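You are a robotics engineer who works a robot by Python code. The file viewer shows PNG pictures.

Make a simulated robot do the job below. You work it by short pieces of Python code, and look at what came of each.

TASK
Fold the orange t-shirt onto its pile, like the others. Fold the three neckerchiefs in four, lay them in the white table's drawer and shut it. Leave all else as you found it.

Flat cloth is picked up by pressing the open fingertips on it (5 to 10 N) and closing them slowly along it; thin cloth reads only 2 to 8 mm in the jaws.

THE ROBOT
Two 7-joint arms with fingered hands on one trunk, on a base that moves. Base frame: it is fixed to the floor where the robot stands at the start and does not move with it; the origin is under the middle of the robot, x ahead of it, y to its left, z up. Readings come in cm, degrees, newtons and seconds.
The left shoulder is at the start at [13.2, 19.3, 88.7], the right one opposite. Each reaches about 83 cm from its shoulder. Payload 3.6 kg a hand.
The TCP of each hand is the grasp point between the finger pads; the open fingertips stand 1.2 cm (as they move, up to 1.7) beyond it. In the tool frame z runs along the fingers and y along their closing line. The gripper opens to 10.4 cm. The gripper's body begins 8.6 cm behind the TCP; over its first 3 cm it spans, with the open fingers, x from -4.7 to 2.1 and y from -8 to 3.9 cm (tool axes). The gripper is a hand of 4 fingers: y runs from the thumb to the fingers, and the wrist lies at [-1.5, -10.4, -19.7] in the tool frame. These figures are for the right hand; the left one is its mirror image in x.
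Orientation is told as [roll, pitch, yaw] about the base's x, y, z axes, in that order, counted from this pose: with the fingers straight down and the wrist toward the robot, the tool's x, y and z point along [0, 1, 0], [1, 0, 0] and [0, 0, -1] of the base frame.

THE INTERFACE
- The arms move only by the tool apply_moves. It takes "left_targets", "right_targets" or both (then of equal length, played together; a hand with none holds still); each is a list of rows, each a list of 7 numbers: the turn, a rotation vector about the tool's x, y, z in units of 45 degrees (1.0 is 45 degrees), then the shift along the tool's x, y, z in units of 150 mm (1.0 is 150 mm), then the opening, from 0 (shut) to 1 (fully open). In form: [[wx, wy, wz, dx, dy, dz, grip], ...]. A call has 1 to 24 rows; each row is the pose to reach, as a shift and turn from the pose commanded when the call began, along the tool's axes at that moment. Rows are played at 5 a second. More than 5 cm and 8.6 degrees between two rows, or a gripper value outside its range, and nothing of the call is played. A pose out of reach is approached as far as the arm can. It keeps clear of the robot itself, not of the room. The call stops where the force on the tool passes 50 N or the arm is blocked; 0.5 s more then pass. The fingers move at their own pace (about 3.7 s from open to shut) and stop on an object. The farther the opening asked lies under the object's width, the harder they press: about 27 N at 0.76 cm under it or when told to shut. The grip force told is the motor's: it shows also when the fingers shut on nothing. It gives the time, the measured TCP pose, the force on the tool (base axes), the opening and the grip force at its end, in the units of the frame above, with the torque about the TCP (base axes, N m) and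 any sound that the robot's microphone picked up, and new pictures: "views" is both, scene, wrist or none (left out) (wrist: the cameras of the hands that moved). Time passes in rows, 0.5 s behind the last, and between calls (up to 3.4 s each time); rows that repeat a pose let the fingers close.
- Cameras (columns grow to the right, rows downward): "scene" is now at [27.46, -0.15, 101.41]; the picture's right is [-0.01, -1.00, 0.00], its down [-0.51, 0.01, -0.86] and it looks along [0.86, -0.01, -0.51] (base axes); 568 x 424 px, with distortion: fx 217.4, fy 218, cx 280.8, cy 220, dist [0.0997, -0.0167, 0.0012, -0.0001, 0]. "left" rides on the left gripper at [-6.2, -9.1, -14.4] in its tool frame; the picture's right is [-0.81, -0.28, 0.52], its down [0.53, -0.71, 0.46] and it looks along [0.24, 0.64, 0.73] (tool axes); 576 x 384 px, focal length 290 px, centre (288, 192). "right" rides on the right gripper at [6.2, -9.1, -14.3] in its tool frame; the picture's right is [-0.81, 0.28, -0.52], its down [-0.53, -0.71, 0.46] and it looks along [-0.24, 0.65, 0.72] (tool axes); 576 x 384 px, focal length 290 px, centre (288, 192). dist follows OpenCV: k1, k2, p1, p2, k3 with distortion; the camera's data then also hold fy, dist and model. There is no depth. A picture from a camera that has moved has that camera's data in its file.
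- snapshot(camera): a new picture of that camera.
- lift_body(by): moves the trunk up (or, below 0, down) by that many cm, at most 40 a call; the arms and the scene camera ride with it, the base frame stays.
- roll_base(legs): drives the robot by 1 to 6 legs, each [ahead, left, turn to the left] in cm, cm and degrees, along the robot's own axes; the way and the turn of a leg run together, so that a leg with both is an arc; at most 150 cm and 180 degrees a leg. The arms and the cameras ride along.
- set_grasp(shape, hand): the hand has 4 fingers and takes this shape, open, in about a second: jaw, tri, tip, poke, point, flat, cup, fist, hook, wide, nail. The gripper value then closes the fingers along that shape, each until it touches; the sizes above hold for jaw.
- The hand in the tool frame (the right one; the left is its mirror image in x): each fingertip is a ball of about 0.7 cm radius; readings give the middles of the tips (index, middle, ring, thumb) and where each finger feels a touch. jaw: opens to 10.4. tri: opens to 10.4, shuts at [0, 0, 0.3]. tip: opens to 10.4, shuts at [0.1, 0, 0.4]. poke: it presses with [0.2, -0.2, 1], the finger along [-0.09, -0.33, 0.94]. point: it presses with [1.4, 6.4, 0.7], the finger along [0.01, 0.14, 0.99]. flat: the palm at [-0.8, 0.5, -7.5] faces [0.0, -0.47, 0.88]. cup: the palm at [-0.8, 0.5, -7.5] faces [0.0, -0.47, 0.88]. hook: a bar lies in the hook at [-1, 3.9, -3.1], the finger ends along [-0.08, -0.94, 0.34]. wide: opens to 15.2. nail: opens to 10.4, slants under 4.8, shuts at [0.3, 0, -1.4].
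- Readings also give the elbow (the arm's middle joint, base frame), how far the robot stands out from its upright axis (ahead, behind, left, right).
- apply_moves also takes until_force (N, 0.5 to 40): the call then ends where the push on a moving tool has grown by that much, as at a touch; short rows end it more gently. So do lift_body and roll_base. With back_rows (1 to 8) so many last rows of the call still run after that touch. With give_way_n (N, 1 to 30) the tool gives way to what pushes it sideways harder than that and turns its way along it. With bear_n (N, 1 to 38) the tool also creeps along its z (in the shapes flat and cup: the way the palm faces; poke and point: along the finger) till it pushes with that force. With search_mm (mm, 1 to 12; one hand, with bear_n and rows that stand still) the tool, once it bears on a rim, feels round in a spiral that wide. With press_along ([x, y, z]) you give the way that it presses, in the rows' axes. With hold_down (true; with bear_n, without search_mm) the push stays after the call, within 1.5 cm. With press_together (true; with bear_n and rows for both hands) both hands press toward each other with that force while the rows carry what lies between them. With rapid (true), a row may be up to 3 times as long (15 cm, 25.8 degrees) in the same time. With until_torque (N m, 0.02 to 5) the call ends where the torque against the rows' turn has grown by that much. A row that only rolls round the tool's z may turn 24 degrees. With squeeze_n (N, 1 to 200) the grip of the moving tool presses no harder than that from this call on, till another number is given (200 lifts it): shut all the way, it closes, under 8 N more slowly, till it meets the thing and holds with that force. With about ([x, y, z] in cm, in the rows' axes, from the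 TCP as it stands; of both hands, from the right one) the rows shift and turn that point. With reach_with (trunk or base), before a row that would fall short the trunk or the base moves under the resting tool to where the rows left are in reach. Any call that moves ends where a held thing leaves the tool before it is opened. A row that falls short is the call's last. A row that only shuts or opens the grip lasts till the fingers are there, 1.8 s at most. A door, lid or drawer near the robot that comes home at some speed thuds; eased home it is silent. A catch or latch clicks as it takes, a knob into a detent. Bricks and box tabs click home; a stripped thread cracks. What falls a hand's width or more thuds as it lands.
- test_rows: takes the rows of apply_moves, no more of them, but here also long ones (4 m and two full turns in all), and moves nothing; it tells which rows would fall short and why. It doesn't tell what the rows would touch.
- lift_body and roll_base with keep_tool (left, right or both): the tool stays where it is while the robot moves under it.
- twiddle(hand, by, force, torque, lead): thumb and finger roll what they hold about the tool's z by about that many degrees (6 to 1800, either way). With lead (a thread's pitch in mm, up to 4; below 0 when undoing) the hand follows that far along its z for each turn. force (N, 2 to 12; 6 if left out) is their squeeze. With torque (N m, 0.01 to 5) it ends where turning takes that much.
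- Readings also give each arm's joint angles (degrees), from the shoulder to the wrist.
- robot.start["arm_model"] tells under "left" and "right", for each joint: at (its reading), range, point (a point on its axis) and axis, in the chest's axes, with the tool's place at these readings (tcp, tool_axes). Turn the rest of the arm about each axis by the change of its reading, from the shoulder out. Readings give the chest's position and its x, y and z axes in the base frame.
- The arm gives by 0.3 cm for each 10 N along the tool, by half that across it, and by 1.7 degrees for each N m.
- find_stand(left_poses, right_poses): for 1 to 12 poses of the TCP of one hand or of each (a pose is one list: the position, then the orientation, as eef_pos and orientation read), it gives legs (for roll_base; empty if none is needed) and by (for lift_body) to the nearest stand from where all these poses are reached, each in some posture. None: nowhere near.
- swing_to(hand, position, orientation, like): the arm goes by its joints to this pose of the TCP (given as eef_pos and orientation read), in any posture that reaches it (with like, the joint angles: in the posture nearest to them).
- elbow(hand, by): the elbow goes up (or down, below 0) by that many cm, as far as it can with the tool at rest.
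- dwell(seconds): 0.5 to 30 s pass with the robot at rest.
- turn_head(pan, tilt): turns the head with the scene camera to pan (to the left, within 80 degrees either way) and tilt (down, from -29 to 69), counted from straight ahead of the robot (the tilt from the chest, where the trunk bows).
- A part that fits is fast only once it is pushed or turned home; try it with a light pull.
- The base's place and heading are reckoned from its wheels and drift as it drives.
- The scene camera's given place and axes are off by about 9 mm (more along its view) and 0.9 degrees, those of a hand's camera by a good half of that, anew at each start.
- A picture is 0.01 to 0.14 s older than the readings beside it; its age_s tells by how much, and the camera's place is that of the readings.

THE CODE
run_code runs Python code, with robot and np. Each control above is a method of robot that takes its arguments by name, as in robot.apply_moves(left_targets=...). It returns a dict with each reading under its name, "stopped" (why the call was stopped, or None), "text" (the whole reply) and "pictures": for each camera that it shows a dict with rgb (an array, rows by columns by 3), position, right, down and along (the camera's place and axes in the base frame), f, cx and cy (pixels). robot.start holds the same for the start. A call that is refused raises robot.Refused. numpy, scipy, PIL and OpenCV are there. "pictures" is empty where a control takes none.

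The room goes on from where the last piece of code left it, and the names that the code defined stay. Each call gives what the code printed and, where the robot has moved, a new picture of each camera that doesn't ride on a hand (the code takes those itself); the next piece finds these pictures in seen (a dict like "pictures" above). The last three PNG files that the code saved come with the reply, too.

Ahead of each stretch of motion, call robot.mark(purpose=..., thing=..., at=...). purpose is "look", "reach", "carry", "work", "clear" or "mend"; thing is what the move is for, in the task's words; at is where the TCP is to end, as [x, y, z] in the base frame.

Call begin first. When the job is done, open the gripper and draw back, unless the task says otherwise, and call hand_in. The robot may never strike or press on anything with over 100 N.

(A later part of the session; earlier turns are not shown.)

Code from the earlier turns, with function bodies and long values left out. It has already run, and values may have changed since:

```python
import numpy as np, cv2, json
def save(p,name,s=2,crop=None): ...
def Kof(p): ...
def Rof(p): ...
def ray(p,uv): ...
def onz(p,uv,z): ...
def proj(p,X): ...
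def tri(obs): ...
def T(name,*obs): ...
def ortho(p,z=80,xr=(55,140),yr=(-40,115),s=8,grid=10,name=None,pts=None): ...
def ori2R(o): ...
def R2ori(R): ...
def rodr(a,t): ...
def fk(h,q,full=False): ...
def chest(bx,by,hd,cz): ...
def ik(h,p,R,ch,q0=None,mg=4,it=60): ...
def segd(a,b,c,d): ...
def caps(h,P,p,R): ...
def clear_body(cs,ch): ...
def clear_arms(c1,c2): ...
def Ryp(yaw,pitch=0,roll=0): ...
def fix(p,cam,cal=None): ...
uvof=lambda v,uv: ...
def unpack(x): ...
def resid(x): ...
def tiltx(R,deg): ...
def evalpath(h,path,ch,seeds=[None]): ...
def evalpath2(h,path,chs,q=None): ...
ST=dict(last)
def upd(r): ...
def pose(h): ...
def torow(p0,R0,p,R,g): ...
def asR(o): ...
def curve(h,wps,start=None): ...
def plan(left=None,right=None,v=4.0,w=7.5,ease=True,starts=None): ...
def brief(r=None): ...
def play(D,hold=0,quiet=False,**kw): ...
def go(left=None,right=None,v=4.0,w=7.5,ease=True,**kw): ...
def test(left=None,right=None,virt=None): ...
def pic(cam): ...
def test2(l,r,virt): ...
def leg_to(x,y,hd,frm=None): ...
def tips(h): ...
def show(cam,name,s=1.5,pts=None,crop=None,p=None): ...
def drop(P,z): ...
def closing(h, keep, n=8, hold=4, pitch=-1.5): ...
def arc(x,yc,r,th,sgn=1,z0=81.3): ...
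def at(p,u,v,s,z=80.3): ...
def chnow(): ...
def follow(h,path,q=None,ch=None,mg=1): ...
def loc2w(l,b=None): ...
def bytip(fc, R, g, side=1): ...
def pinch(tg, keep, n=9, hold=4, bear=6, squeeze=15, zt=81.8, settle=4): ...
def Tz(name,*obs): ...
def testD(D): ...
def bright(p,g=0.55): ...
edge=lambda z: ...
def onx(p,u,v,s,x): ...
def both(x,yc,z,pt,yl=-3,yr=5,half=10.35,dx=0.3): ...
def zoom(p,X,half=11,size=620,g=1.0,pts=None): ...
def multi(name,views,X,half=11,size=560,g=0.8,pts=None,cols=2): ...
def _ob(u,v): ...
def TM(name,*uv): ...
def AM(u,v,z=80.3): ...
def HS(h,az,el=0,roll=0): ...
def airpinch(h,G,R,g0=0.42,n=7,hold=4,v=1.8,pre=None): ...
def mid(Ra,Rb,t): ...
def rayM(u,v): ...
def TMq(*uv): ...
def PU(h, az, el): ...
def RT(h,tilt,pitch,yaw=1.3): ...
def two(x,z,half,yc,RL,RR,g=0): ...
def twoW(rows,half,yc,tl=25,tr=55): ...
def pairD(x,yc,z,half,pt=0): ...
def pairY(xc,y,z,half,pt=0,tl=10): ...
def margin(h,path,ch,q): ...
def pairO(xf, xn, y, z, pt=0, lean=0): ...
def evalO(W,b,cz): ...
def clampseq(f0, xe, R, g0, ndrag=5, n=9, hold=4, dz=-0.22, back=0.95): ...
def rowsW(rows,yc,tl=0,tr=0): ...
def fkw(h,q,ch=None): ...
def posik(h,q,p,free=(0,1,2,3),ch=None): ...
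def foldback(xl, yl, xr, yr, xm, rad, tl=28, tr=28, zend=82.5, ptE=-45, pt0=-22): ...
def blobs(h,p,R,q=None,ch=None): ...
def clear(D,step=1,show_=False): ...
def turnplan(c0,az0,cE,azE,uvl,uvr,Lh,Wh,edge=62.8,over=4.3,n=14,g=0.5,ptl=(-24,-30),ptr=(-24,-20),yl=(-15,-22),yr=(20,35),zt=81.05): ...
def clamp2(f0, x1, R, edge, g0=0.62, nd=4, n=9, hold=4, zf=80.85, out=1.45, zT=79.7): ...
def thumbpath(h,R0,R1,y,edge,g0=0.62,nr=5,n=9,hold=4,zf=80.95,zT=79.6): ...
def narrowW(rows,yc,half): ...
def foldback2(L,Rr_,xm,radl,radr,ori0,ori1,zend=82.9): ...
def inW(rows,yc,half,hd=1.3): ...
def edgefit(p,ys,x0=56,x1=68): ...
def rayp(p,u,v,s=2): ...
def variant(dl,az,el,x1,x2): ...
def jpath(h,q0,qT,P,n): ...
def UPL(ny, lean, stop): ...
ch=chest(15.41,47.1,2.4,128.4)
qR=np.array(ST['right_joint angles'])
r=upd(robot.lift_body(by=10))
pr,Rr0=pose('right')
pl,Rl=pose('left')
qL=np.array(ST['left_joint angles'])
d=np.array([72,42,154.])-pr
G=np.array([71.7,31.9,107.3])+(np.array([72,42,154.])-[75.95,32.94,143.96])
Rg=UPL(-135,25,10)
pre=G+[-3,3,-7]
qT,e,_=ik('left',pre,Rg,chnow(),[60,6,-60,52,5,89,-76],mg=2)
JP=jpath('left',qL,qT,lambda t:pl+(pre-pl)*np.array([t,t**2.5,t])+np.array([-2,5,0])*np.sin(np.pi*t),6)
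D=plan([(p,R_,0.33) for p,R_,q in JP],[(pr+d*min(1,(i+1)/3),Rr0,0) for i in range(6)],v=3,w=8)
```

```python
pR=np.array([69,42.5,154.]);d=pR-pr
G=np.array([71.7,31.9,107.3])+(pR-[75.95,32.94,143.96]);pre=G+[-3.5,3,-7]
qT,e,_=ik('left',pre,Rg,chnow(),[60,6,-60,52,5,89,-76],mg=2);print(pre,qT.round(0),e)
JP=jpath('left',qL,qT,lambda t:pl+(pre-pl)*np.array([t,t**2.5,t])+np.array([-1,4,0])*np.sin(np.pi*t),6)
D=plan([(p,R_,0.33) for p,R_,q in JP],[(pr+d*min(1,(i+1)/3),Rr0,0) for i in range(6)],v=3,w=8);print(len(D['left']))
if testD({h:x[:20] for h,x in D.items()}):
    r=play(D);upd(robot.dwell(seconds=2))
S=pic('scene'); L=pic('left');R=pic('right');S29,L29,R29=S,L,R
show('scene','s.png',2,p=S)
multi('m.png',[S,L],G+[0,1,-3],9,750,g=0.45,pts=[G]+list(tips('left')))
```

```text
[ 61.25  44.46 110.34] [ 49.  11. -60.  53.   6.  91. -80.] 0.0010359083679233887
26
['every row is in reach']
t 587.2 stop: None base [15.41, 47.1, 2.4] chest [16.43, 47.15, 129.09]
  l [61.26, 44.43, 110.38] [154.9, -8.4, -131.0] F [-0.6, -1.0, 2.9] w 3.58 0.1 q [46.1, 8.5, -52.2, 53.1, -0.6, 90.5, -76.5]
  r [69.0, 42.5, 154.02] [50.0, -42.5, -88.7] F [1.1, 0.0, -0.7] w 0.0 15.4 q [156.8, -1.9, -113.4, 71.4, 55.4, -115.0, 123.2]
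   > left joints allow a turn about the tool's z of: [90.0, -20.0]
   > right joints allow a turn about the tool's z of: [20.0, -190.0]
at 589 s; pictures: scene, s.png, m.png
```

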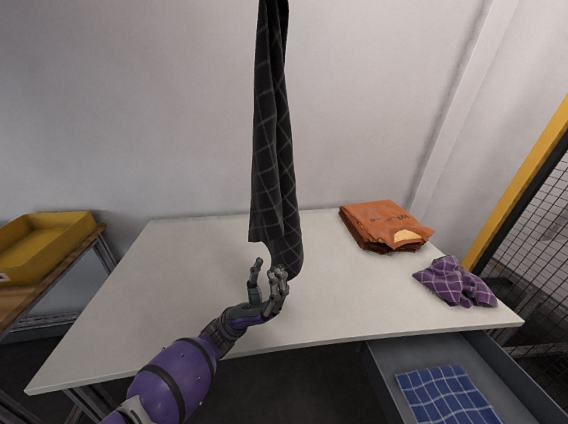

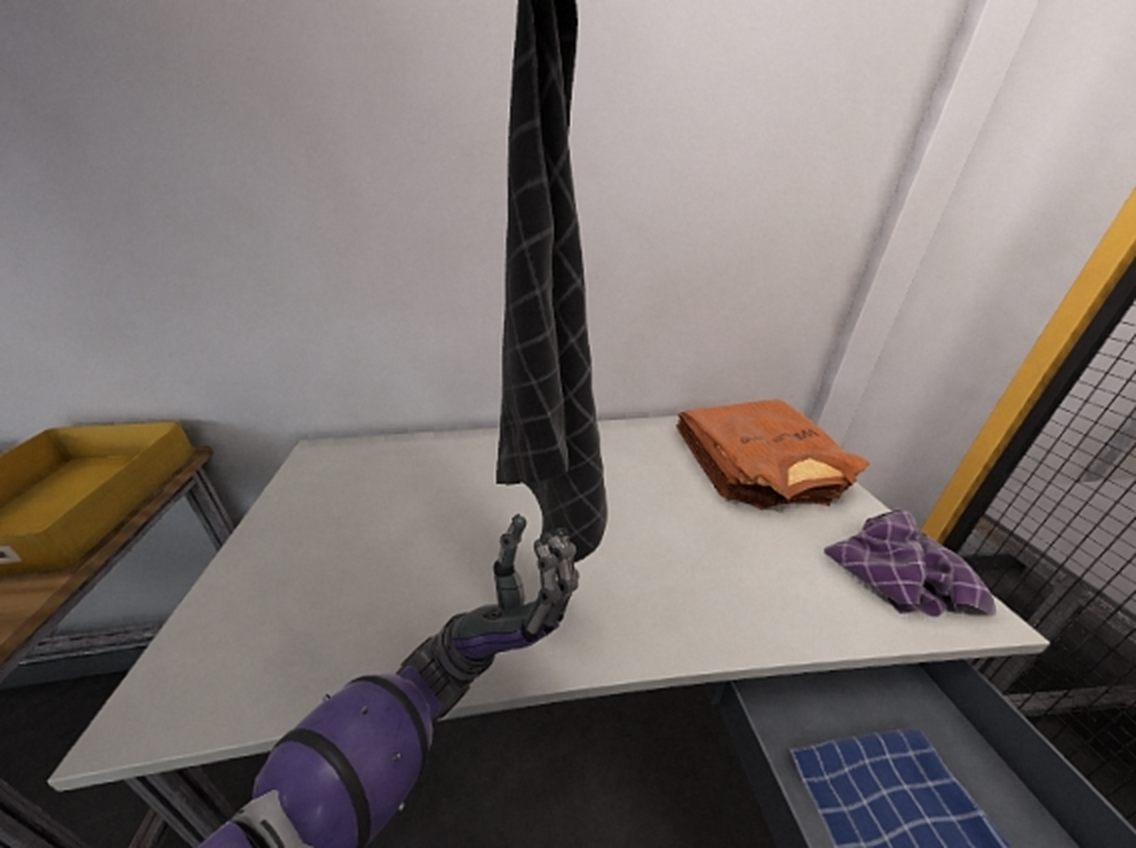

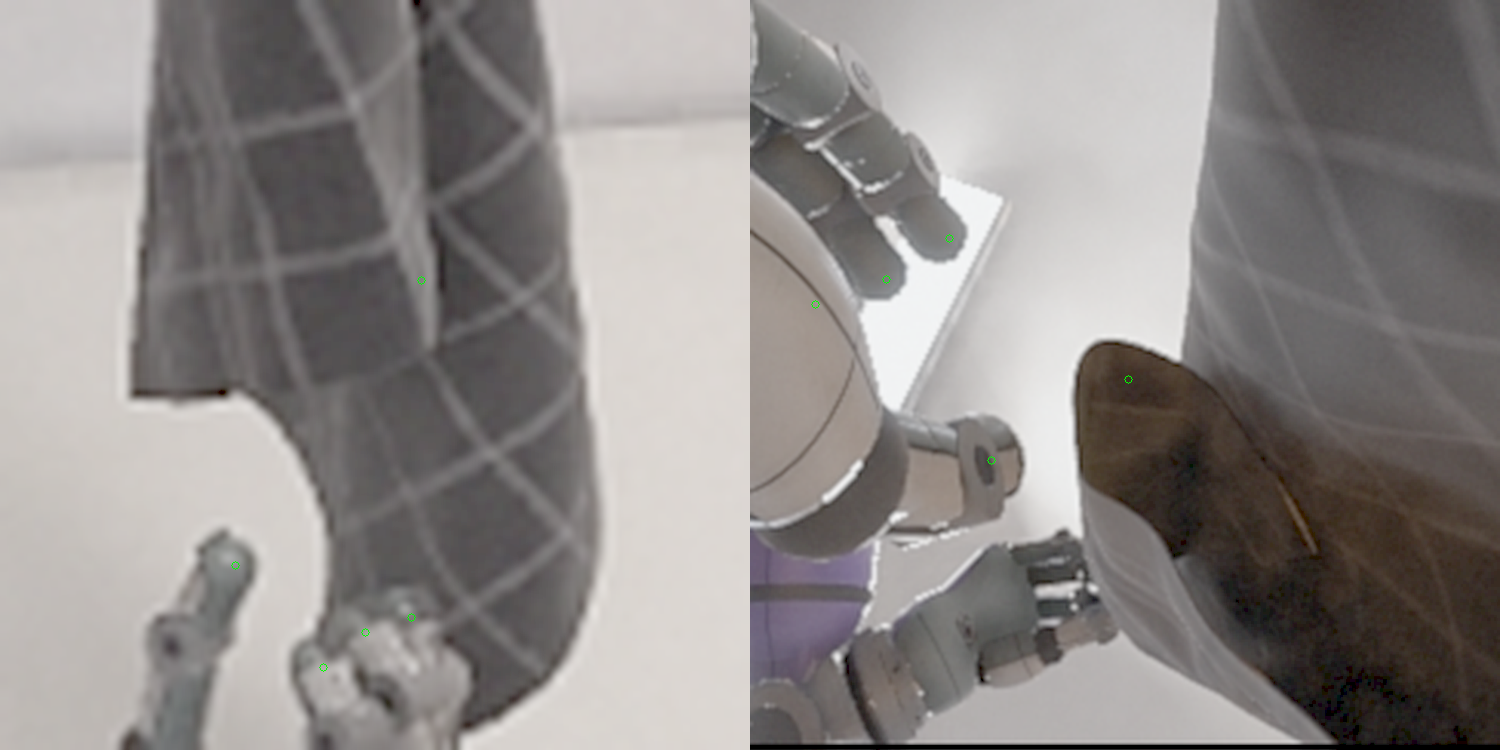

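```python
TM('ridge bottom',(432,348),(1095,345))
for nm,uv,z in(('r+',(1140,345),115.8),('mid',(1210,387),116),('mid2',(1270,465),116.2),('A',(1315,553),116.3),('l2?',(1078,405),115),('l3',(1083,480),113.5),('sil',(1183,362),116)):
    print(nm,AM(*uv,z))
show('left','l.png',2,p=dict(L,rgb=(255*(L['rgb']/255.)**0.5).astype(np.uint8)))
multi('m.png',[L],[67,42,115],7,900,g=0.35,cols=1)
```

```text
ridge bottom [ 63.69  41.33 116.11] [0.02 0.02]
r+ [ 64.78  41.01 115.8 ]
mid [ 66.73  41.3  116.  ]
mid2 [ 68.59  42.53 116.2 ]
A [ 70.03  44.03 116.3 ]
l2? [ 63.89  43.33 115.  ]
l3 [ 64.62  45.25 113.5 ]
sil [ 65.92  40.94 116.  ]
at 589 s; pictures: l.png, m.png
```

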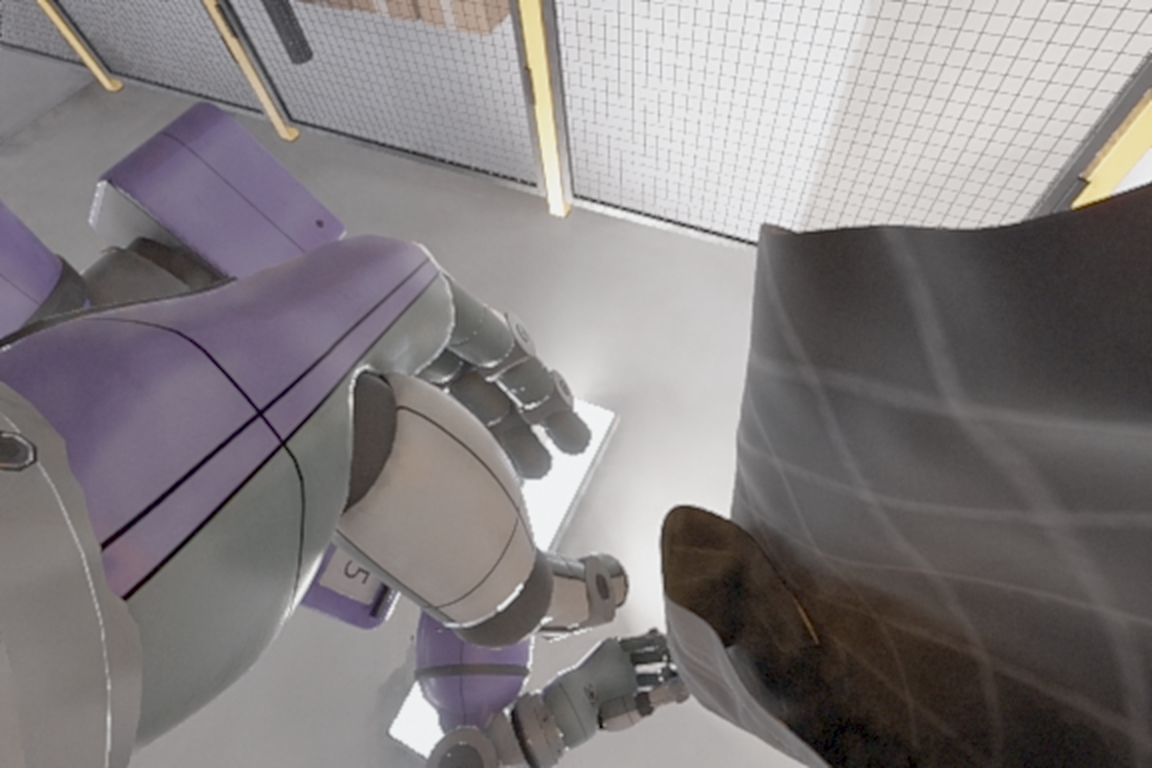

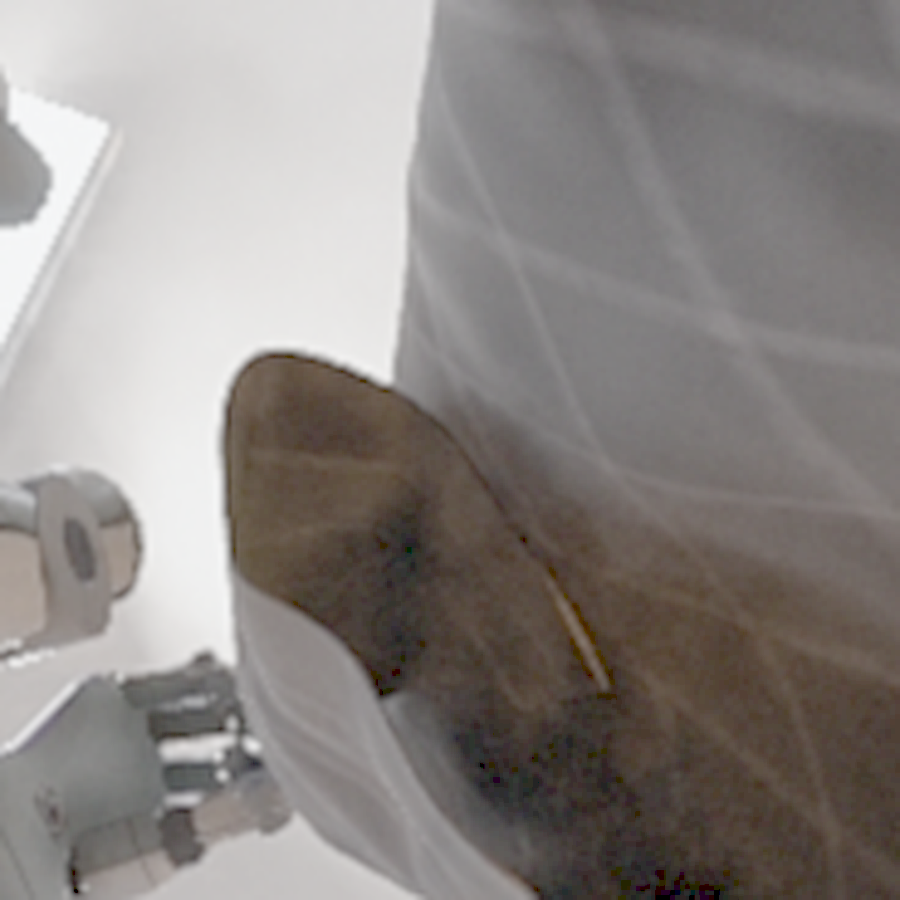

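```python
G=np.array([64.5,41.4,117.5]);Rg=pose('left')[1]
robot.mark(purpose='reach',thing='grey neckerchief hem',at=G.tolist())
D=plan(left=[([63.9,41.6,112.4],Rg,0.33),(G,Rg,0.33)],v=1.7)
r=play(D,hold=1)
S=pic('scene'); L=pic('left')
multi('m.png',[S,L],G+[0,0,0],7,750,g=0.4,pts=list(tips('left')))
```

```text
t 591.3 stop: None base [15.41, 47.1, 2.4] chest [16.44, 47.15, 129.09]
  l [64.52, 41.39, 117.52] [154.8, -8.4, -131.1] F [-0.2, -1.3, 2.6] w 3.58 0.1 q [51.4, 6.3, -50.2, 58.8, -0.1, 79.7, -72.5]
  r [69.01, 42.48, 154.02] [50.0, -42.5, -88.7] F [1.3, 0.1, -0.9] w 0.0 15.2 q [156.8, -1.9, -113.4, 71.4, 55.4, -115.0, 123.2]
   > left joints allow a turn about the tool's z of: [90.0, -30.0]
at 591 s; pictures: scene, m.png
```

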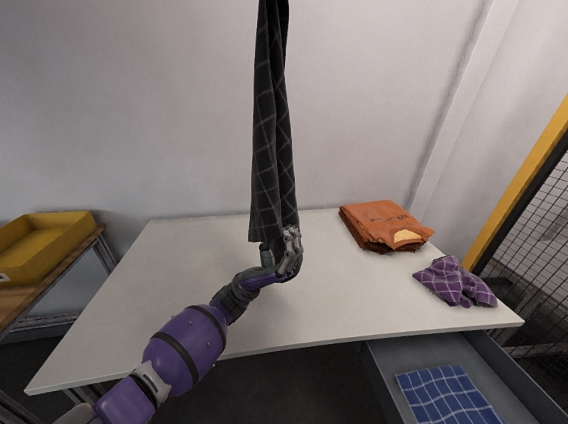

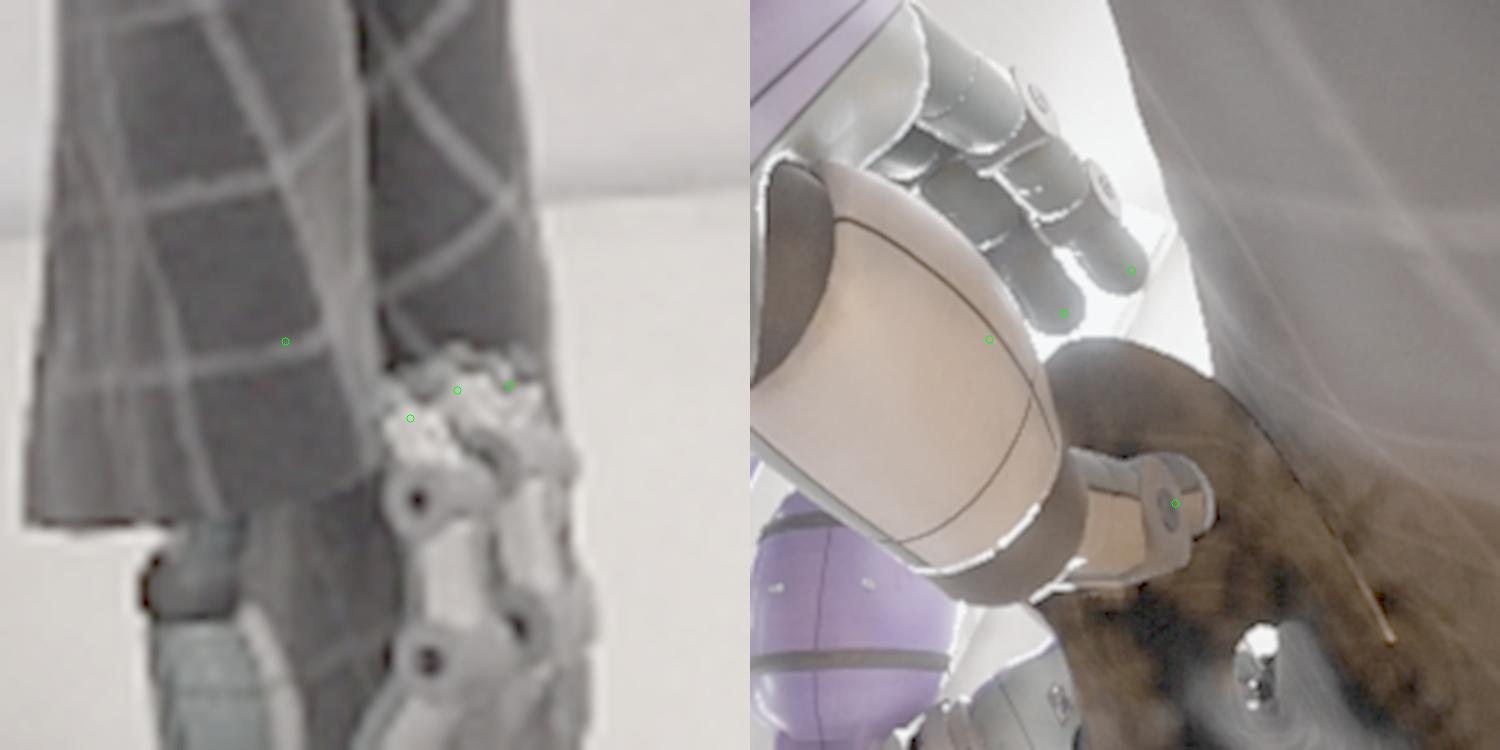

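```python
robot.mark(purpose='work',thing='grey neckerchief hem',at=[55,39,121])
D={'left':[(G,Rg,0.33*max(0,1-(i+1)/6)) for i in range(9)]}
r=play(D,squeeze_n=10,quiet=True);print(r['left_width'],r['left_finger_force'],r['stopped'])
R2=UPL(-185,12,18)
D=plan(left=[([58.5,42,119.3],mid(Rg,R2,0.25),0),([54.5,40.5,121.2],mid(Rg,R2,0.65),0),([55.5,38,121],R2,0)],v=2,w=6)
if testD(D): r=play(D,hold=3)
S=pic('scene'); L=pic('left')
show('scene','s.png',2,p=S)
multi('m.png',[S,L],pose('left')[0]+[2,-1,1],10,750,g=0.4)
```

```text
0.0 10.0 None
['every row is in reach']
t 598.9 stop: None base [15.41, 47.1, 2.4] chest [16.44, 47.13, 129.1]
  l [55.49, 37.99, 121.0] [167.6, -17.1, 178.5] F [0.1, -1.3, 2.6] w 0.0 9.8 q [55.9, -3.4, -62.4, 53.7, 13.3, 105.2, -44.4]
  r [69.0, 42.49, 154.04] [49.9, -42.5, -88.7] F [1.7, -0.2, -1.3] w 0.0 15.0 q [156.8, -1.9, -113.4, 71.3, 55.4, -114.9, 123.2]
   > left_mean force: [0.12, -1.11, 2.38]
   > right_mean force: [1.41, 0.11, -1.16]
   > left joints allow a turn about the tool's z of: [130.0, -30.0]
at 599 s; pictures: scene, s.png, m.png
```

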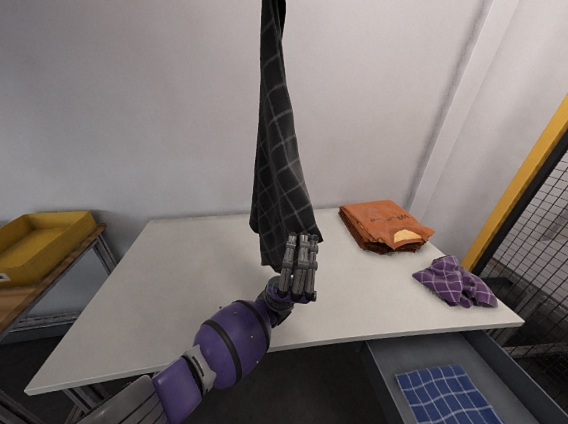

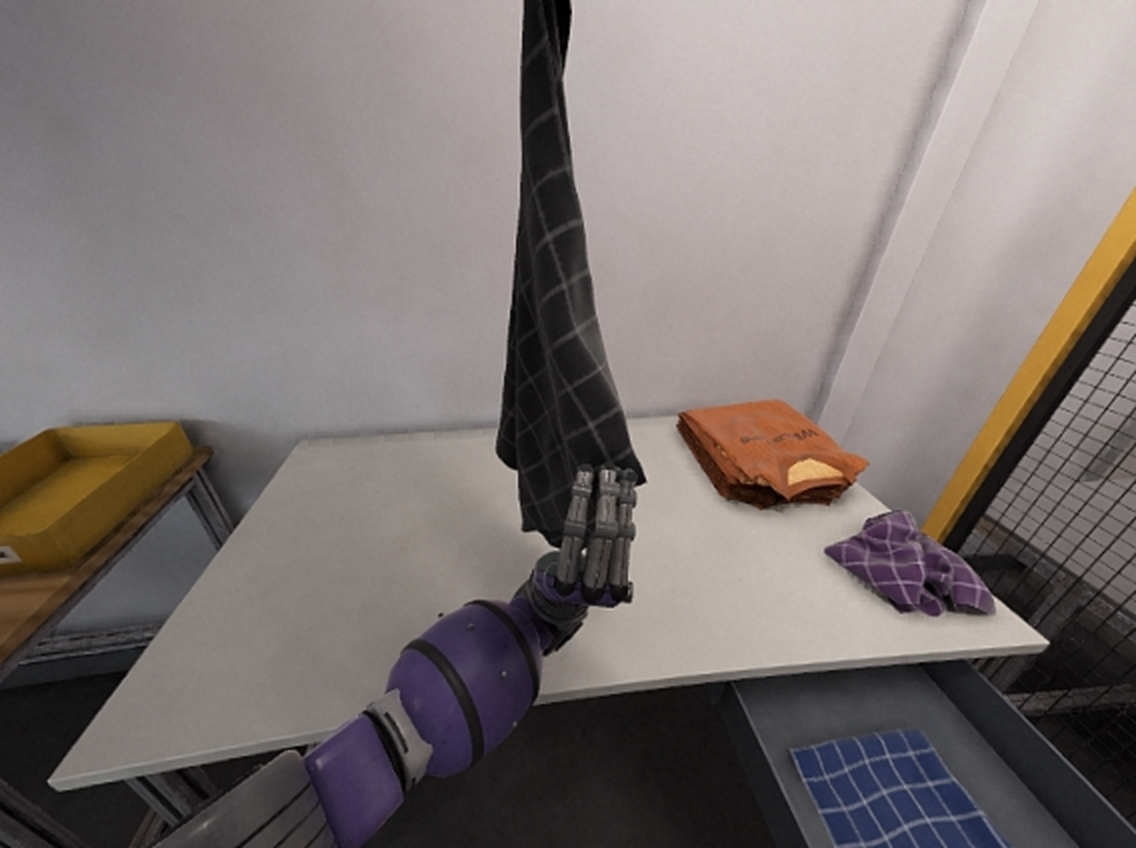

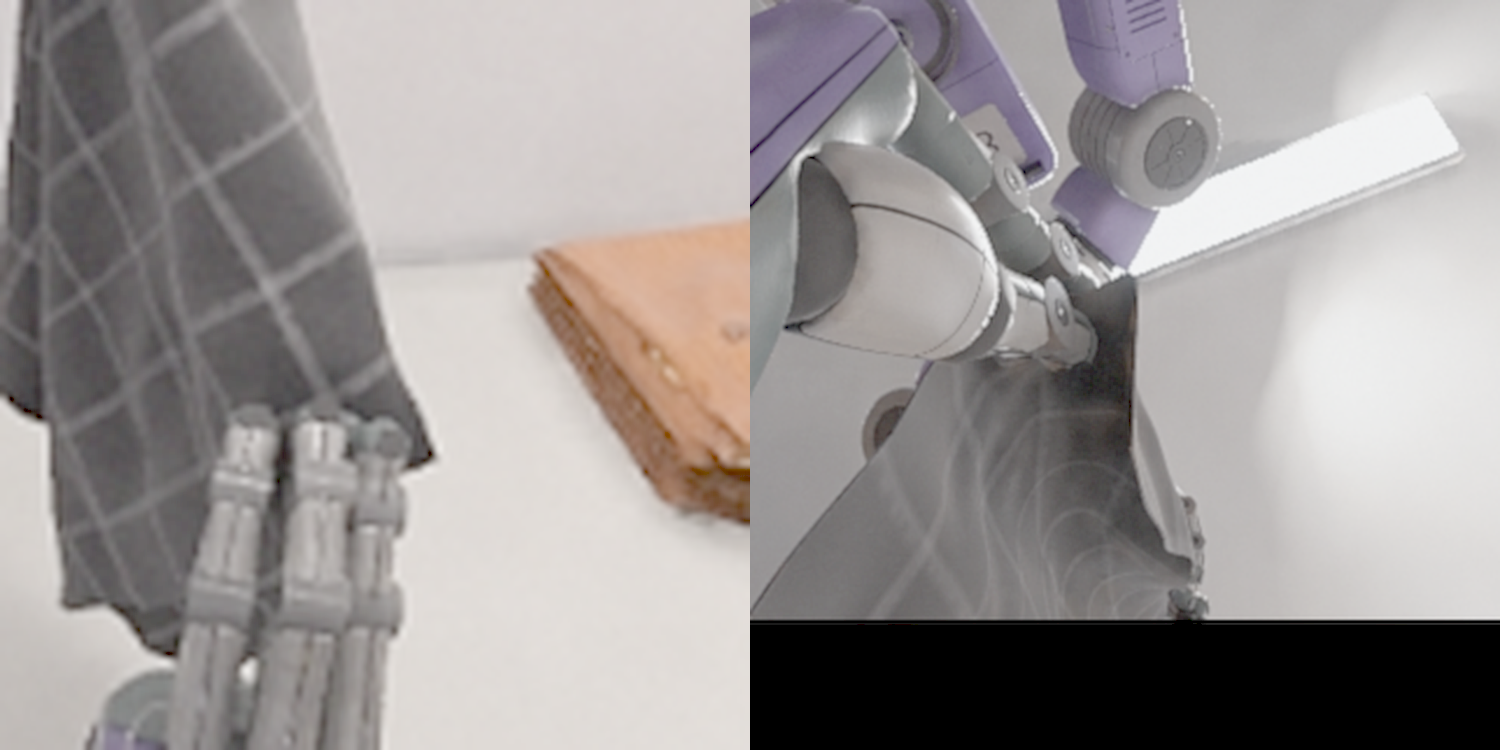

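```python
pl,Rl=pose('left');pr,Rr0=pose('right');RrE=RT('right',25,-42)
Wl=[([56,50,122.5],HS('left',-20,58),0),([60,59,125],HS('left',-62,28),0),([65,63.5,128],HS('left',-98,0),0),([66,64.5,130],RT('left',58,-22),0)]
Wr=[([70,39,150],mid(Rr0,RrE,.25),0),([69.5,35,143],mid(Rr0,RrE,.55),0),([68,31.5,135],mid(Rr0,RrE,.85),0),([67,30,130],RrE,0)]
D=plan(Wl,Wr,v=3,w=8);print(len(D['left']),[float(round(np.linalg.norm(a[0]-b[0]),1)) for a,b in zip(D['left'],D['right'])])
follow('left',[(x[0].round(1),x[1]) for x in D['left'][::3]+D['left'][-1:]]);follow('right',[(x[0].round(1),x[1]) for x in D['right'][::6]+D['right'][-1:]])
testD({h:x[:19] for h,x in D.items()})
```

```text
32 [36.0, 35.9, 35.7, 35.5, 35.3, 35.0, 34.6, 34.3, 34.0, 33.7, 33.4, 33.1, 32.9, 32.8, 32.6, 32.3, 31.9, 31.6, 31.5, 31.5, 31.5, 31.5, 31.7, 32.0, 32.4, 32.8, 33.1, 33.5, 33.8, 34.2, 34.4, 34.5]
l [ 55.5  38.3 121. ] [ 56.  -4. -62.  52.  15. 107. -41.] e0.0 elb [ 40.  62. 107.]
l [ 55.5  40.2 121.1] [ 53.  -9. -60.  50.  25. 114. -19.] e0.0 elb [ 38.  60. 106.]
l [ 55.6  42.7 121.4] [ 47.  -9. -59.  60.  37. 110.   0.] e0.0 elb [ 36.  60. 104.]
l [ 55.7  45.5 121.8] [ 42.  -4. -60.  76.  50. 101.  14.] e0.0 elb [ 34.  62. 102.]
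l [ 55.9  48.7 122.3] [ 37.   4. -62.  95.  64.  90.  24.] e0.0 elb [ 31.  66. 100.]
l [ 56.6  52.4 123. ] [ 33.  20. -60. 117.  81.  73.  25.] e0.0 elb [ 29.  75. 101.]
l [ 58.7  57.  124.2] [ 35.  45. -53. 132. 107.  53.  28.] e0.0 elb [ 27.  87. 107.]
l [ 61.2  60.4 125.7] [ 42.  66. -45. 129. 114.  24.  49.] e0.0 elb [ 25.  94. 117.]
l [ 64.2  62.9 127.3] [ 41.  51. -14. 109. 119. -34.  42.] e0.0 elb [ 28.  91. 112.]
l [ 65.5  64.  128.7] [ 56.  54. -20. 102. 115. -47.  38.] e0.0 elb [ 32.  92. 116.]
l [ 66.   64.5 129.8] [ 62.  60. -25. 110.  96. -42.  42.] e0.0 elb [ 31.  93. 120.]
l [ 66.   64.5 130. ] [ 63.  61. -26. 112.  91. -41.  44.] e0.0 elb [ 30.  94. 120.]
r [ 69.1  42.5 154. ] [ 157.   -2. -114.   72.   56. -114.  123.] e0.0 elb [ 38.  32. 153.]
r [ 69.8  41.5 153. ] [ 158.    6. -113.   83.   55. -109.  124.] e0.0 elb [ 38.  28. 154.]
r [ 70.   39.5 150.6] [ 159.   15. -113.   96.   52. -103.  126.] e0.0 elb [ 38.  23. 153.]
r [ 69.7  36.1 145.1] [ 159.   34. -116.  117.   44.  -87.  125.] e0.0 elb [ 36.  13. 150.]
r [ 68.4  32.2 136.7] [ 157.   60. -124.  131.   30.  -59.  113.] e0.0 elb [ 32.   3. 142.]
r [ 67.1  30.1 130.4] [ 155.   74. -131.  130.   28.  -34.   99.] e0.0 elb [ 28.  -1. 136.]
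r [ 67.  30. 130.] [ 156.   75. -132.  130.   28.  -32.   97.] e0.0 elb [ 28.  -1. 135.]
['every row is in reach']
at 602 s; pictures: scene
```

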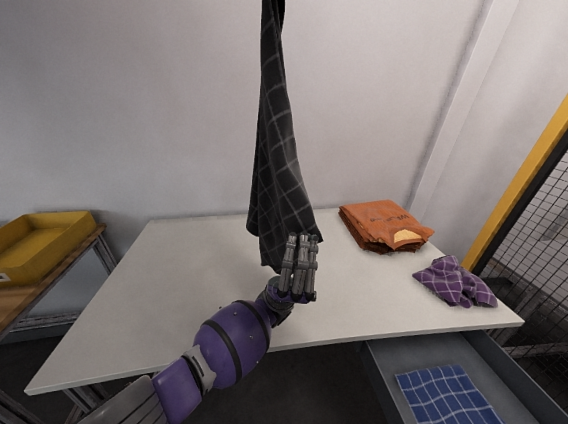

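```python
robot.mark(purpose='work',thing='grey neckerchief',at=[66.5,47,130])
r=play({h:x[:18] for h,x in D.items()},squeeze_n=14,quiet=True);print(r['stopped'],r['left_joint angles'],r['right_joint angles'])
D2={h:x[18:] for h,x in D.items()}
if not r['stopped'] and testD(D2): r=play(D2,hold=2)
S=pic('scene'); L=pic('left');R=pic('right')
show('scene','s.png',2,p=S); show('left','l.png',2,p=L);show('right','r.png',2,p=R)
```

```text
None [44.6, 41.2, -68.7, 128.8, 101.5, 70.5, 27.6] [153.8, 32.5, -108.3, 113.6, 42.8, -94.2, 120.9]
['every row is in reach']
t 609.4 stop: None base [15.41, 47.1, 2.4] chest [16.47, 47.16, 129.06]
  l [66.04, 64.51, 129.87] [-57.8, -21.7, 1.2] F [-0.2, -2.4, 1.6] w 0.0 14.0 q [150.4, 68.8, -134.9, 111.7, -12.8, 9.5, 168.7]
  r [67.14, 29.96, 130.05] [25.3, -42.3, 1.1] F [0.7, -0.9, -0.6] w 0.0 14.0 q [140.3, 77.4, -114.8, 129.8, 32.0, -33.9, 90.5]
   > left_mean force: [-0.07, -2.33, 1.72]
   > right_mean force: [0.97, -0.86, -0.81]
   > left joints allow a turn about the tool's z of: [350.0, 0.0]
   > right joints allow a turn about the tool's z of: [120.0, -20.0]
at 610 s; pictures: scene, s.png, l.png, r.png
```

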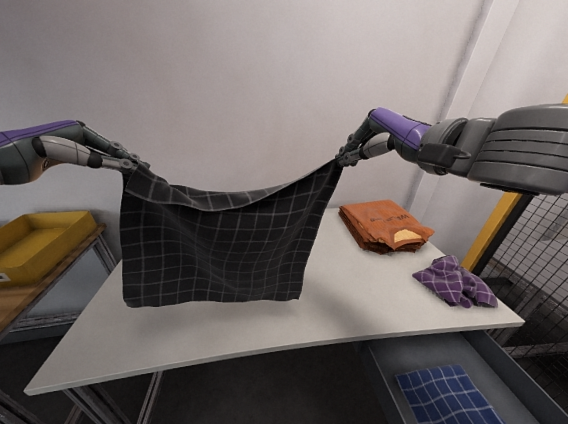

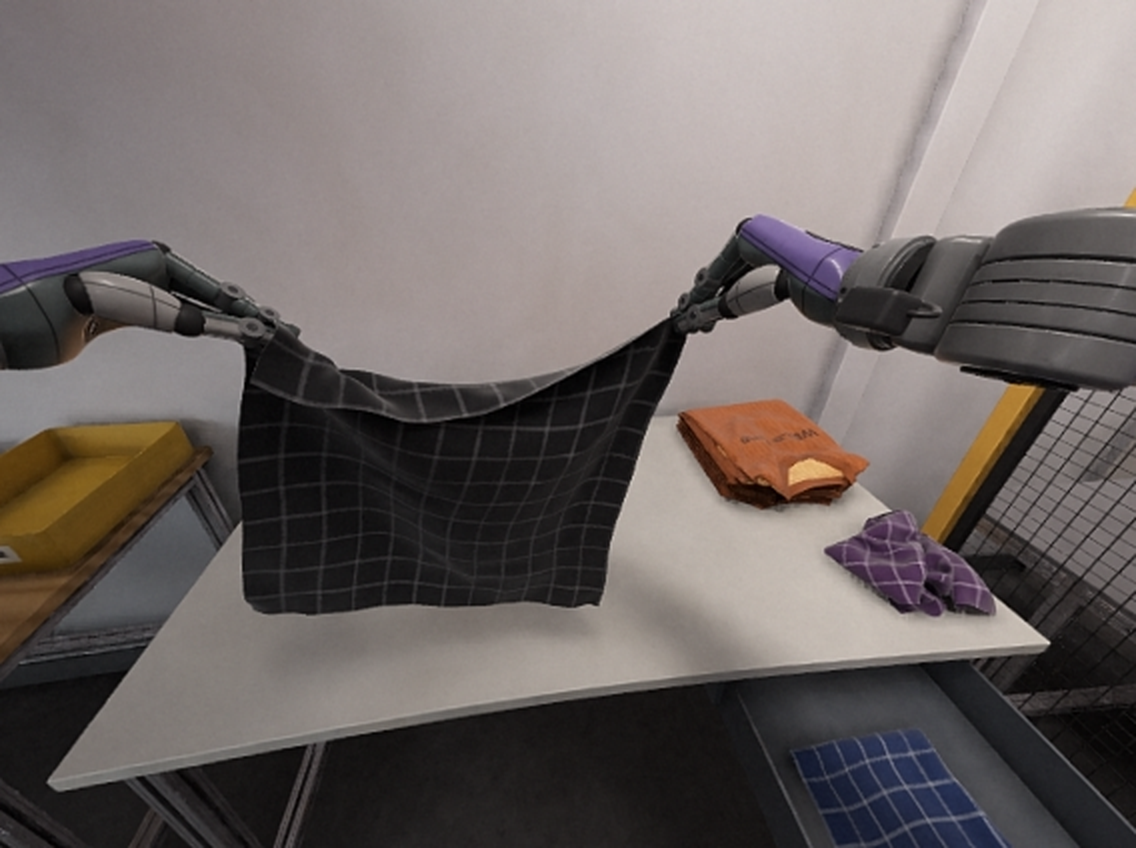

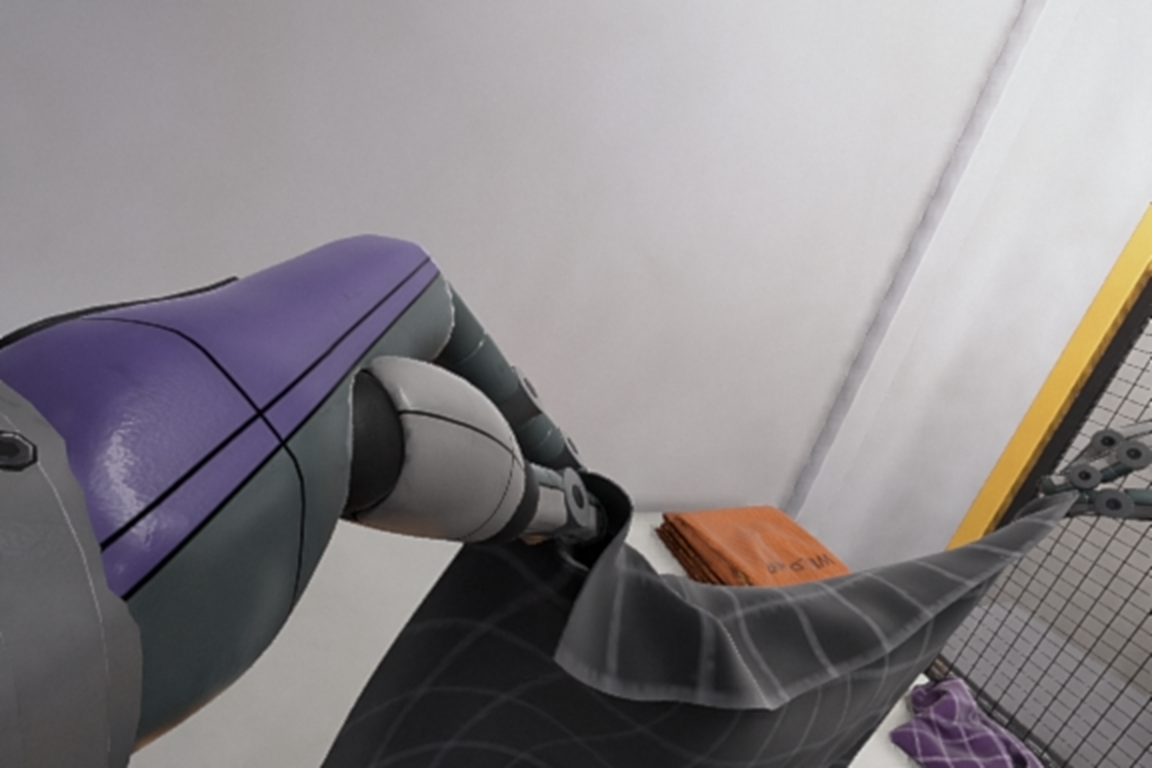

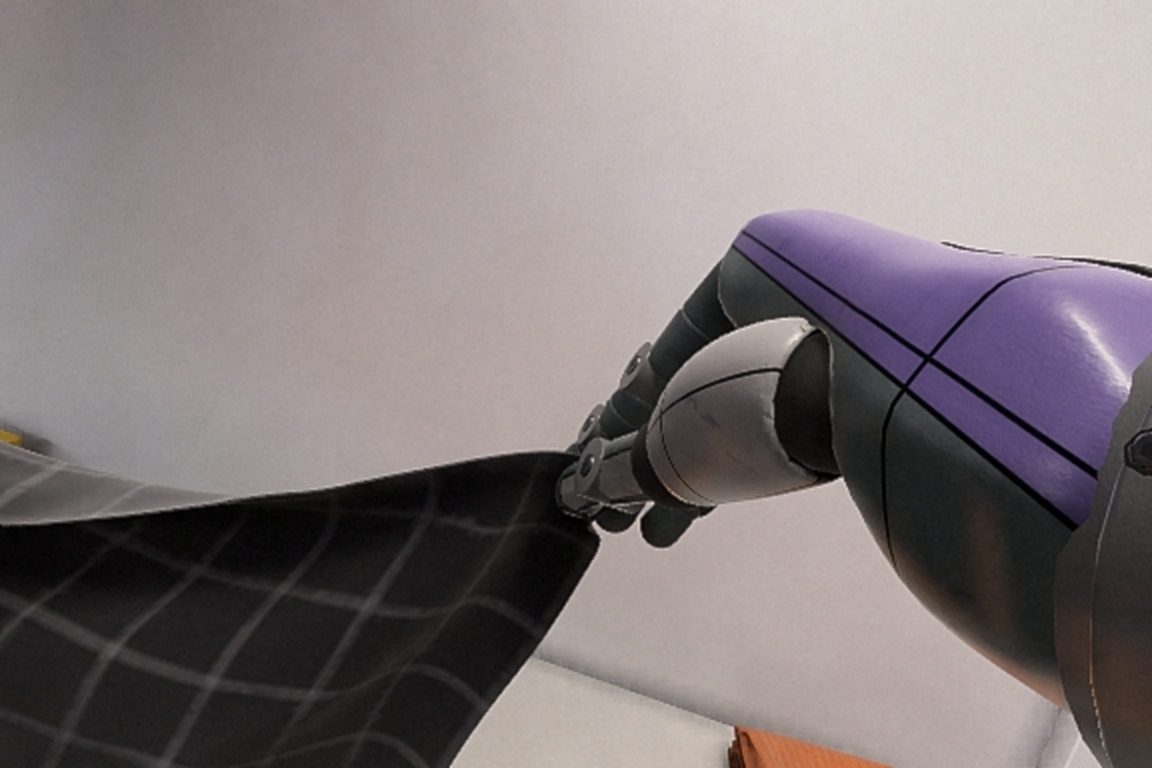

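```python
S30,L30,R30=S,L,R
for nm,uv in dict(C=(250,612),D=(600,605),mid=(430,606),A=(250,385),Ptop=(246,345),Btop=(683,335)).items(): print(nm,onx(S,*uv,2,66.5))
T('A',(S,250,385,2),(L,557,660,2))
show('scene','s.png',5,p=dict(S,rgb=(255*(S['rgb']/255.)**0.5).astype(np.uint8)),crop=(105,140,355,320))
q0=np.array(ST['left_joint angles']);pl,Rl=pose('left')
for nm,pp,RR in(('same',pl,Rl),('near',np.array([60,65.5,126]),RT('left',50,-28))):
    qT,e,P=ik('left',pp,RR,chnow(),[40,35,-15,115,70,-50,40],mg=3);print(nm,qT.round(0),e,P[3].round(0))
    for t in np.linspace(0,1,6):
        q=q0+(qT-q0)*t;p,R_=fkw('left',q);print('  ',p.round(1),'z',R_[:,2].round(2),'y',R_[:,1].round(2))
```

```text
C [66.5  78.02 96.86]
D [66.5  36.24 91.24]
mid [66.5  58.36 94.3 ]
A [ 66.5   68.56 125.41]
Ptop [ 66.5   67.59 128.93]
Btop [ 66.5   30.28 128.83]
A [ 62.22  65.89 127.37] [0.13 0.13]
same [ 55.  44.  -6. 112.  81. -60.  42.] 0.0003091941736635634 [ 34.  89. 114.]
   [ 66.   64.5 129.9] z [ 0.21 -0.84 -0.5 ] y [0.93 0.02 0.37]
   [ 69.   59.4 135.8] z [ 0.35 -0.85 -0.39] y [0.82 0.08 0.57]
   [ 71.   57.  138.7] z [ 0.46 -0.83 -0.33] y [0.77 0.18 0.61]
   [ 71.8  57.4 138. ] z [ 0.47 -0.8  -0.37] y [0.81 0.23 0.54]
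   [ 70.4  59.9 134.5] z [ 0.38 -0.81 -0.45] y [0.89 0.17 0.43]
   [ 66.   64.5 129.9] z [ 0.21 -0.84 -0.5 ] y [0.93 0.02 0.37]
near [ 35.  53.   5. 129.  77. -53.  43.] 0.001034466503262579 [ 26.  92. 112.]
   [ 66.   64.5 129.9] z [ 0.21 -0.84 -0.5 ] y [0.93 0.02 0.37]
   [ 66.8  58.  133.6] z [ 0.28 -0.87 -0.4 ] y [0.84 0.03 0.54]
   [ 67.1  55.2 135.2] z [ 0.36 -0.87 -0.33] y [0.8  0.1  0.59]
   [ 66.7  56.2 134.2] z [ 0.4  -0.84 -0.36] y [0.82 0.15 0.56]
   [ 64.7  60.  130.8] z [ 0.38 -0.81 -0.45] y [0.85 0.12 0.5 ]
   [ 60.   65.5 126. ] z [ 0.32 -0.76 -0.57] y [0.88 0.02 0.47]
at 610 s; pictures: s.png
```

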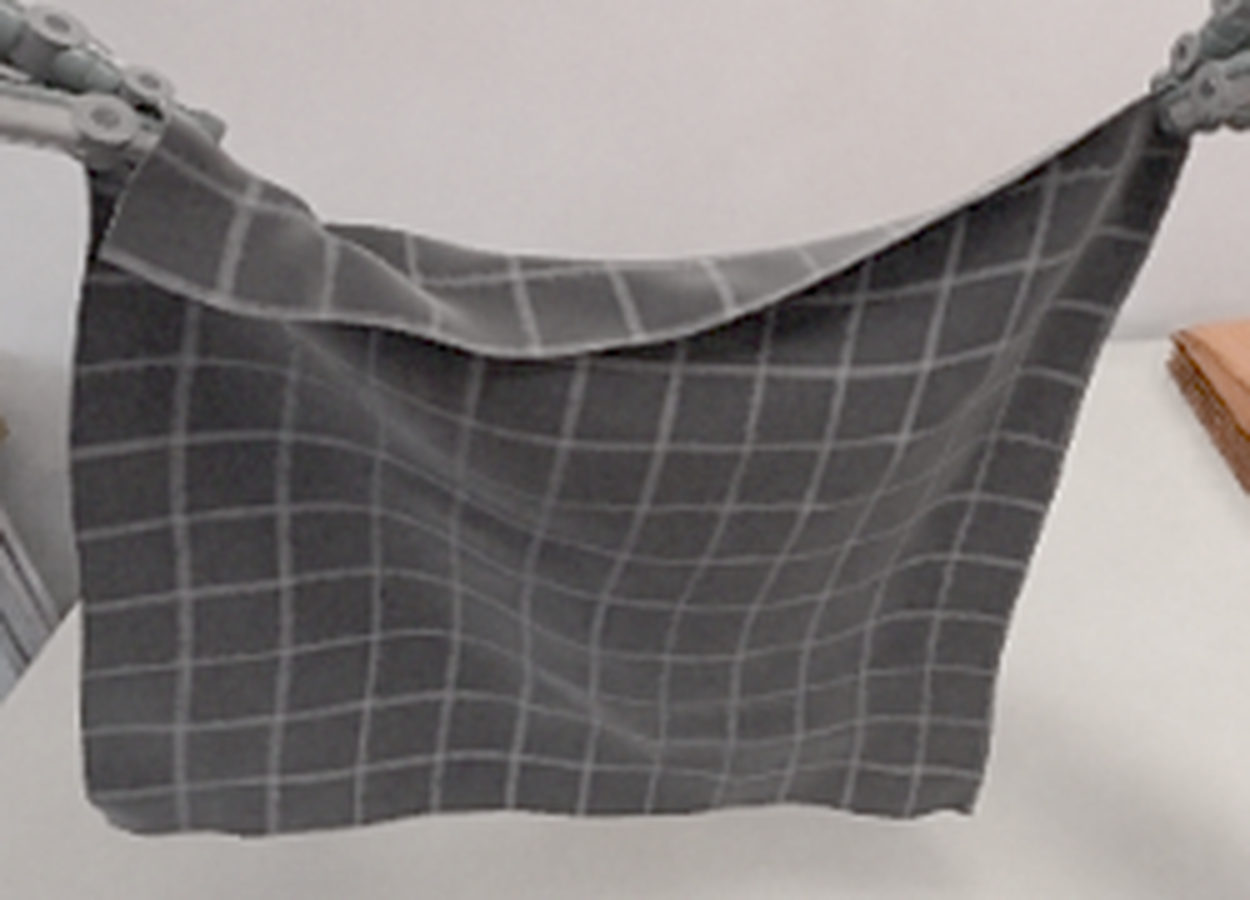

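```python
pp=np.array([59.3,65.5,124.3]);RR=RT('left',48,-26)
qT,e,P=ik('left',pp,RR,chnow(),[35,40,-5,125,70,-53,43],mg=3);print(qT.round(0),e)
robot.mark(purpose='mend',thing='grey neckerchief',at=pp.tolist())
D=plan(right=[([63,30,130.3],RT('right',25,-36),0)],v=2.5)
r=upd(robot.swing_to(hand='left',position=pp.tolist(),orientation=[float(x) for x in R2ori(RR)],like=[float(x) for x in qT]));brief(r)
D=plan(right=[([60.2,29.5,130.3],RT('right',25,-30),0)],v=2.5)
if testD(D): r=play(D,quiet=True)
r=upd(robot.elbow(hand='right',by=-22));brief(r)
S=pic('scene');show('scene','s.png',2,p=S)
```

```text
[ 32.  51.   7. 131.  74. -57.  44.] 0.0001573074282689281
Traceback (most recent call last):
  File "code250", line 5, in <module>
    r=upd(robot.swing_to(hand='left',position=pp.tolist(),orientation=[float(x) for x in R2ori(RR)],like=[float(x) for x in qT]));brief(r)
          ~~~~~~~~~~~~~~^^^^^^^^^^^^^^^^^^^^^^^^^^^^^^^^^^^^^^^^^^^^^^^^^^^^^^^^^^^^^^^^^^^^^^^^^^^^^^^^^^^^^^^^^^^^^^^^^^^^^^^^
Refused: it found no way there; nothing moved
at 610 s; pictures: scene
```

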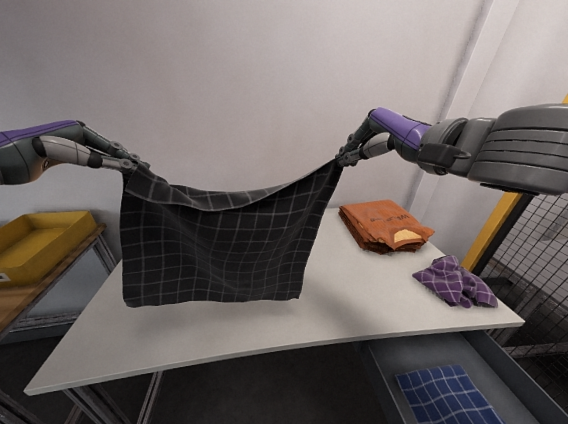

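```python
print(ST['left_elbow'],ST['right_elbow'])
def rowsP(rows,tl,tr,yl=65.6,yr=29.2,dz=6.0,dx=0.6):
    Wl=[([x-0.4-dx,yl+(x-65)*0.024,z-dz],RT('left',tl,pt+ptl),0) for x,z,pt,ptl in rows]
    Wr=[([x+0.4,yr+(x-65)*0.024,z],RT('right',tr,pt),0) for x,z,pt,ptl in rows];return Wl,Wr
for tl,ptl in((50,0),(58,10),(40,0),(30,-5),(45,15)):
    Wl,Wr=rowsP([(61,124,-28,ptl),(60,113,-28,ptl),(66,107.5,-30,ptl),(74,104.5,-32,ptl),(80,103,-34,ptl)],tl,25)
    D=plan(Wl,Wr,v=3);print(tl,ptl);testD(D)
```

```text
[27.0, 95.2, 136.8] [28.6, -1.5, 133.2]
50 0
['every row is in reach']
58 10
['every row is in reach']
40 0
['left hand would fall short: row 3, 4, 5, 6 (row 3: joint 3, 7 at its end (1 is at the shoulder); short by 2.9 cm and 4.0 degrees; another posture of the arm reaches the last pose; with reach_with the robot looks for a place from which the rows are in reach)']
30 -5
['left hand would fall short: row 2, 3, 4, 5, 6, 7, 8 (row 2: joint 3, 7 at its end (1 is at the shoulder); short by 1.3 cm and 3.0 degrees; another posture of the arm reaches the last pose; with reach_with the robot looks for a place from which the rows are in reach)']
45 15
['left hand would fall short: row 2, 3, 4, 5, 6, 7, 8, 9 (row 2: joint 3, 7 at its end (1 is at the shoulder); short by 0.5 cm and 1.0 degrees; another posture of the arm reaches the last pose; with reach_with the robot looks for a place from which the rows are in reach)']
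at 611 s; pictures: scene
```

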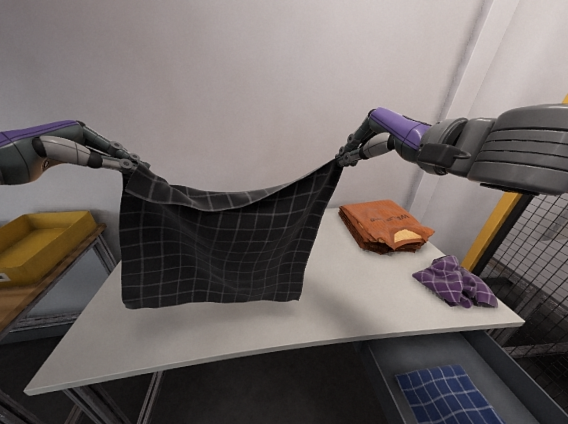

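```python
def selfmotion(h,p,R,q,steps=14):
    ch=chnow();q=np.array(q,float)
    for k in range(steps):
        for _ in range(4):
            c,Rc=ch;pp,RR,P,A=fk(h,q,True);J=np.r_[np.cross(A,pp-P).T,20*A.T];n=np.linalg.svd(J)[2][-1]
            z0=(Rc@P[3]+c)[2];z1=(Rc@fk(h,q+n*0.5,True)[2][3]+c)[2]
            q=q+n*5*(-1 if z1>z0 else 1);q,e,Pw=ik(h,p,R,ch,q,mg=-60)
        print(q.round(0),Pw[3].round(0))
selfmotion('left',*pose('left'),ST['left_joint angles'],10)
Wl,Wr=rowsP([(61,124,-28,10),(60,113,-28,10),(66,107.5,-30,10),(74,104.5,-32,10),(80,103,-34,10)],58,25)
Wl+=[([84,66,85.5],RT('left',55,-24),0)];Wr+=[([87,29.7,88],RT('right',25,-36),0)]
D=plan(Wl,Wr,v=3);testD(D)
```

```text
[ 146.   70. -129.  112.  -26.   10.  181.] [ 27.  95. 136.]
[ 140.   72. -121.  112.  -39.   12.  193.] [ 27.  96. 135.]
[ 131.   73. -111.  112.  -51.   14.  202.] [ 27.  96. 133.]
[121.  74. -99. 112. -60.  17. 210.] [ 28.  96. 132.]
[110.  74. -86. 112. -67.  20. 215.] [ 28.  96. 130.]
[ 98.  73. -71. 112. -72.  23. 218.] [ 28.  96. 128.]
[ 86.  71. -57. 112. -77.  27. 221.] [ 29.  96. 126.]
[ 74.  68. -43. 112. -82.  33. 223.] [ 29.  95. 124.]
[ 65.  63. -29. 112. -87.  40. 224.] [ 30.  94. 121.]
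[ 58.  54. -16. 112. -93.  50. 224.] [ 32.  92. 117.]
['left hand would fall short: row 19, 20, 21, 22, 23 (row 19: the arm is stretched; short by 2.0 cm and 0.0 degrees; the last pose is in reach with the trunk moved by -15.0 cm; with reach_with the robot looks for a place from which the rows are in reach)']
at 611 s; pictures: scene
```

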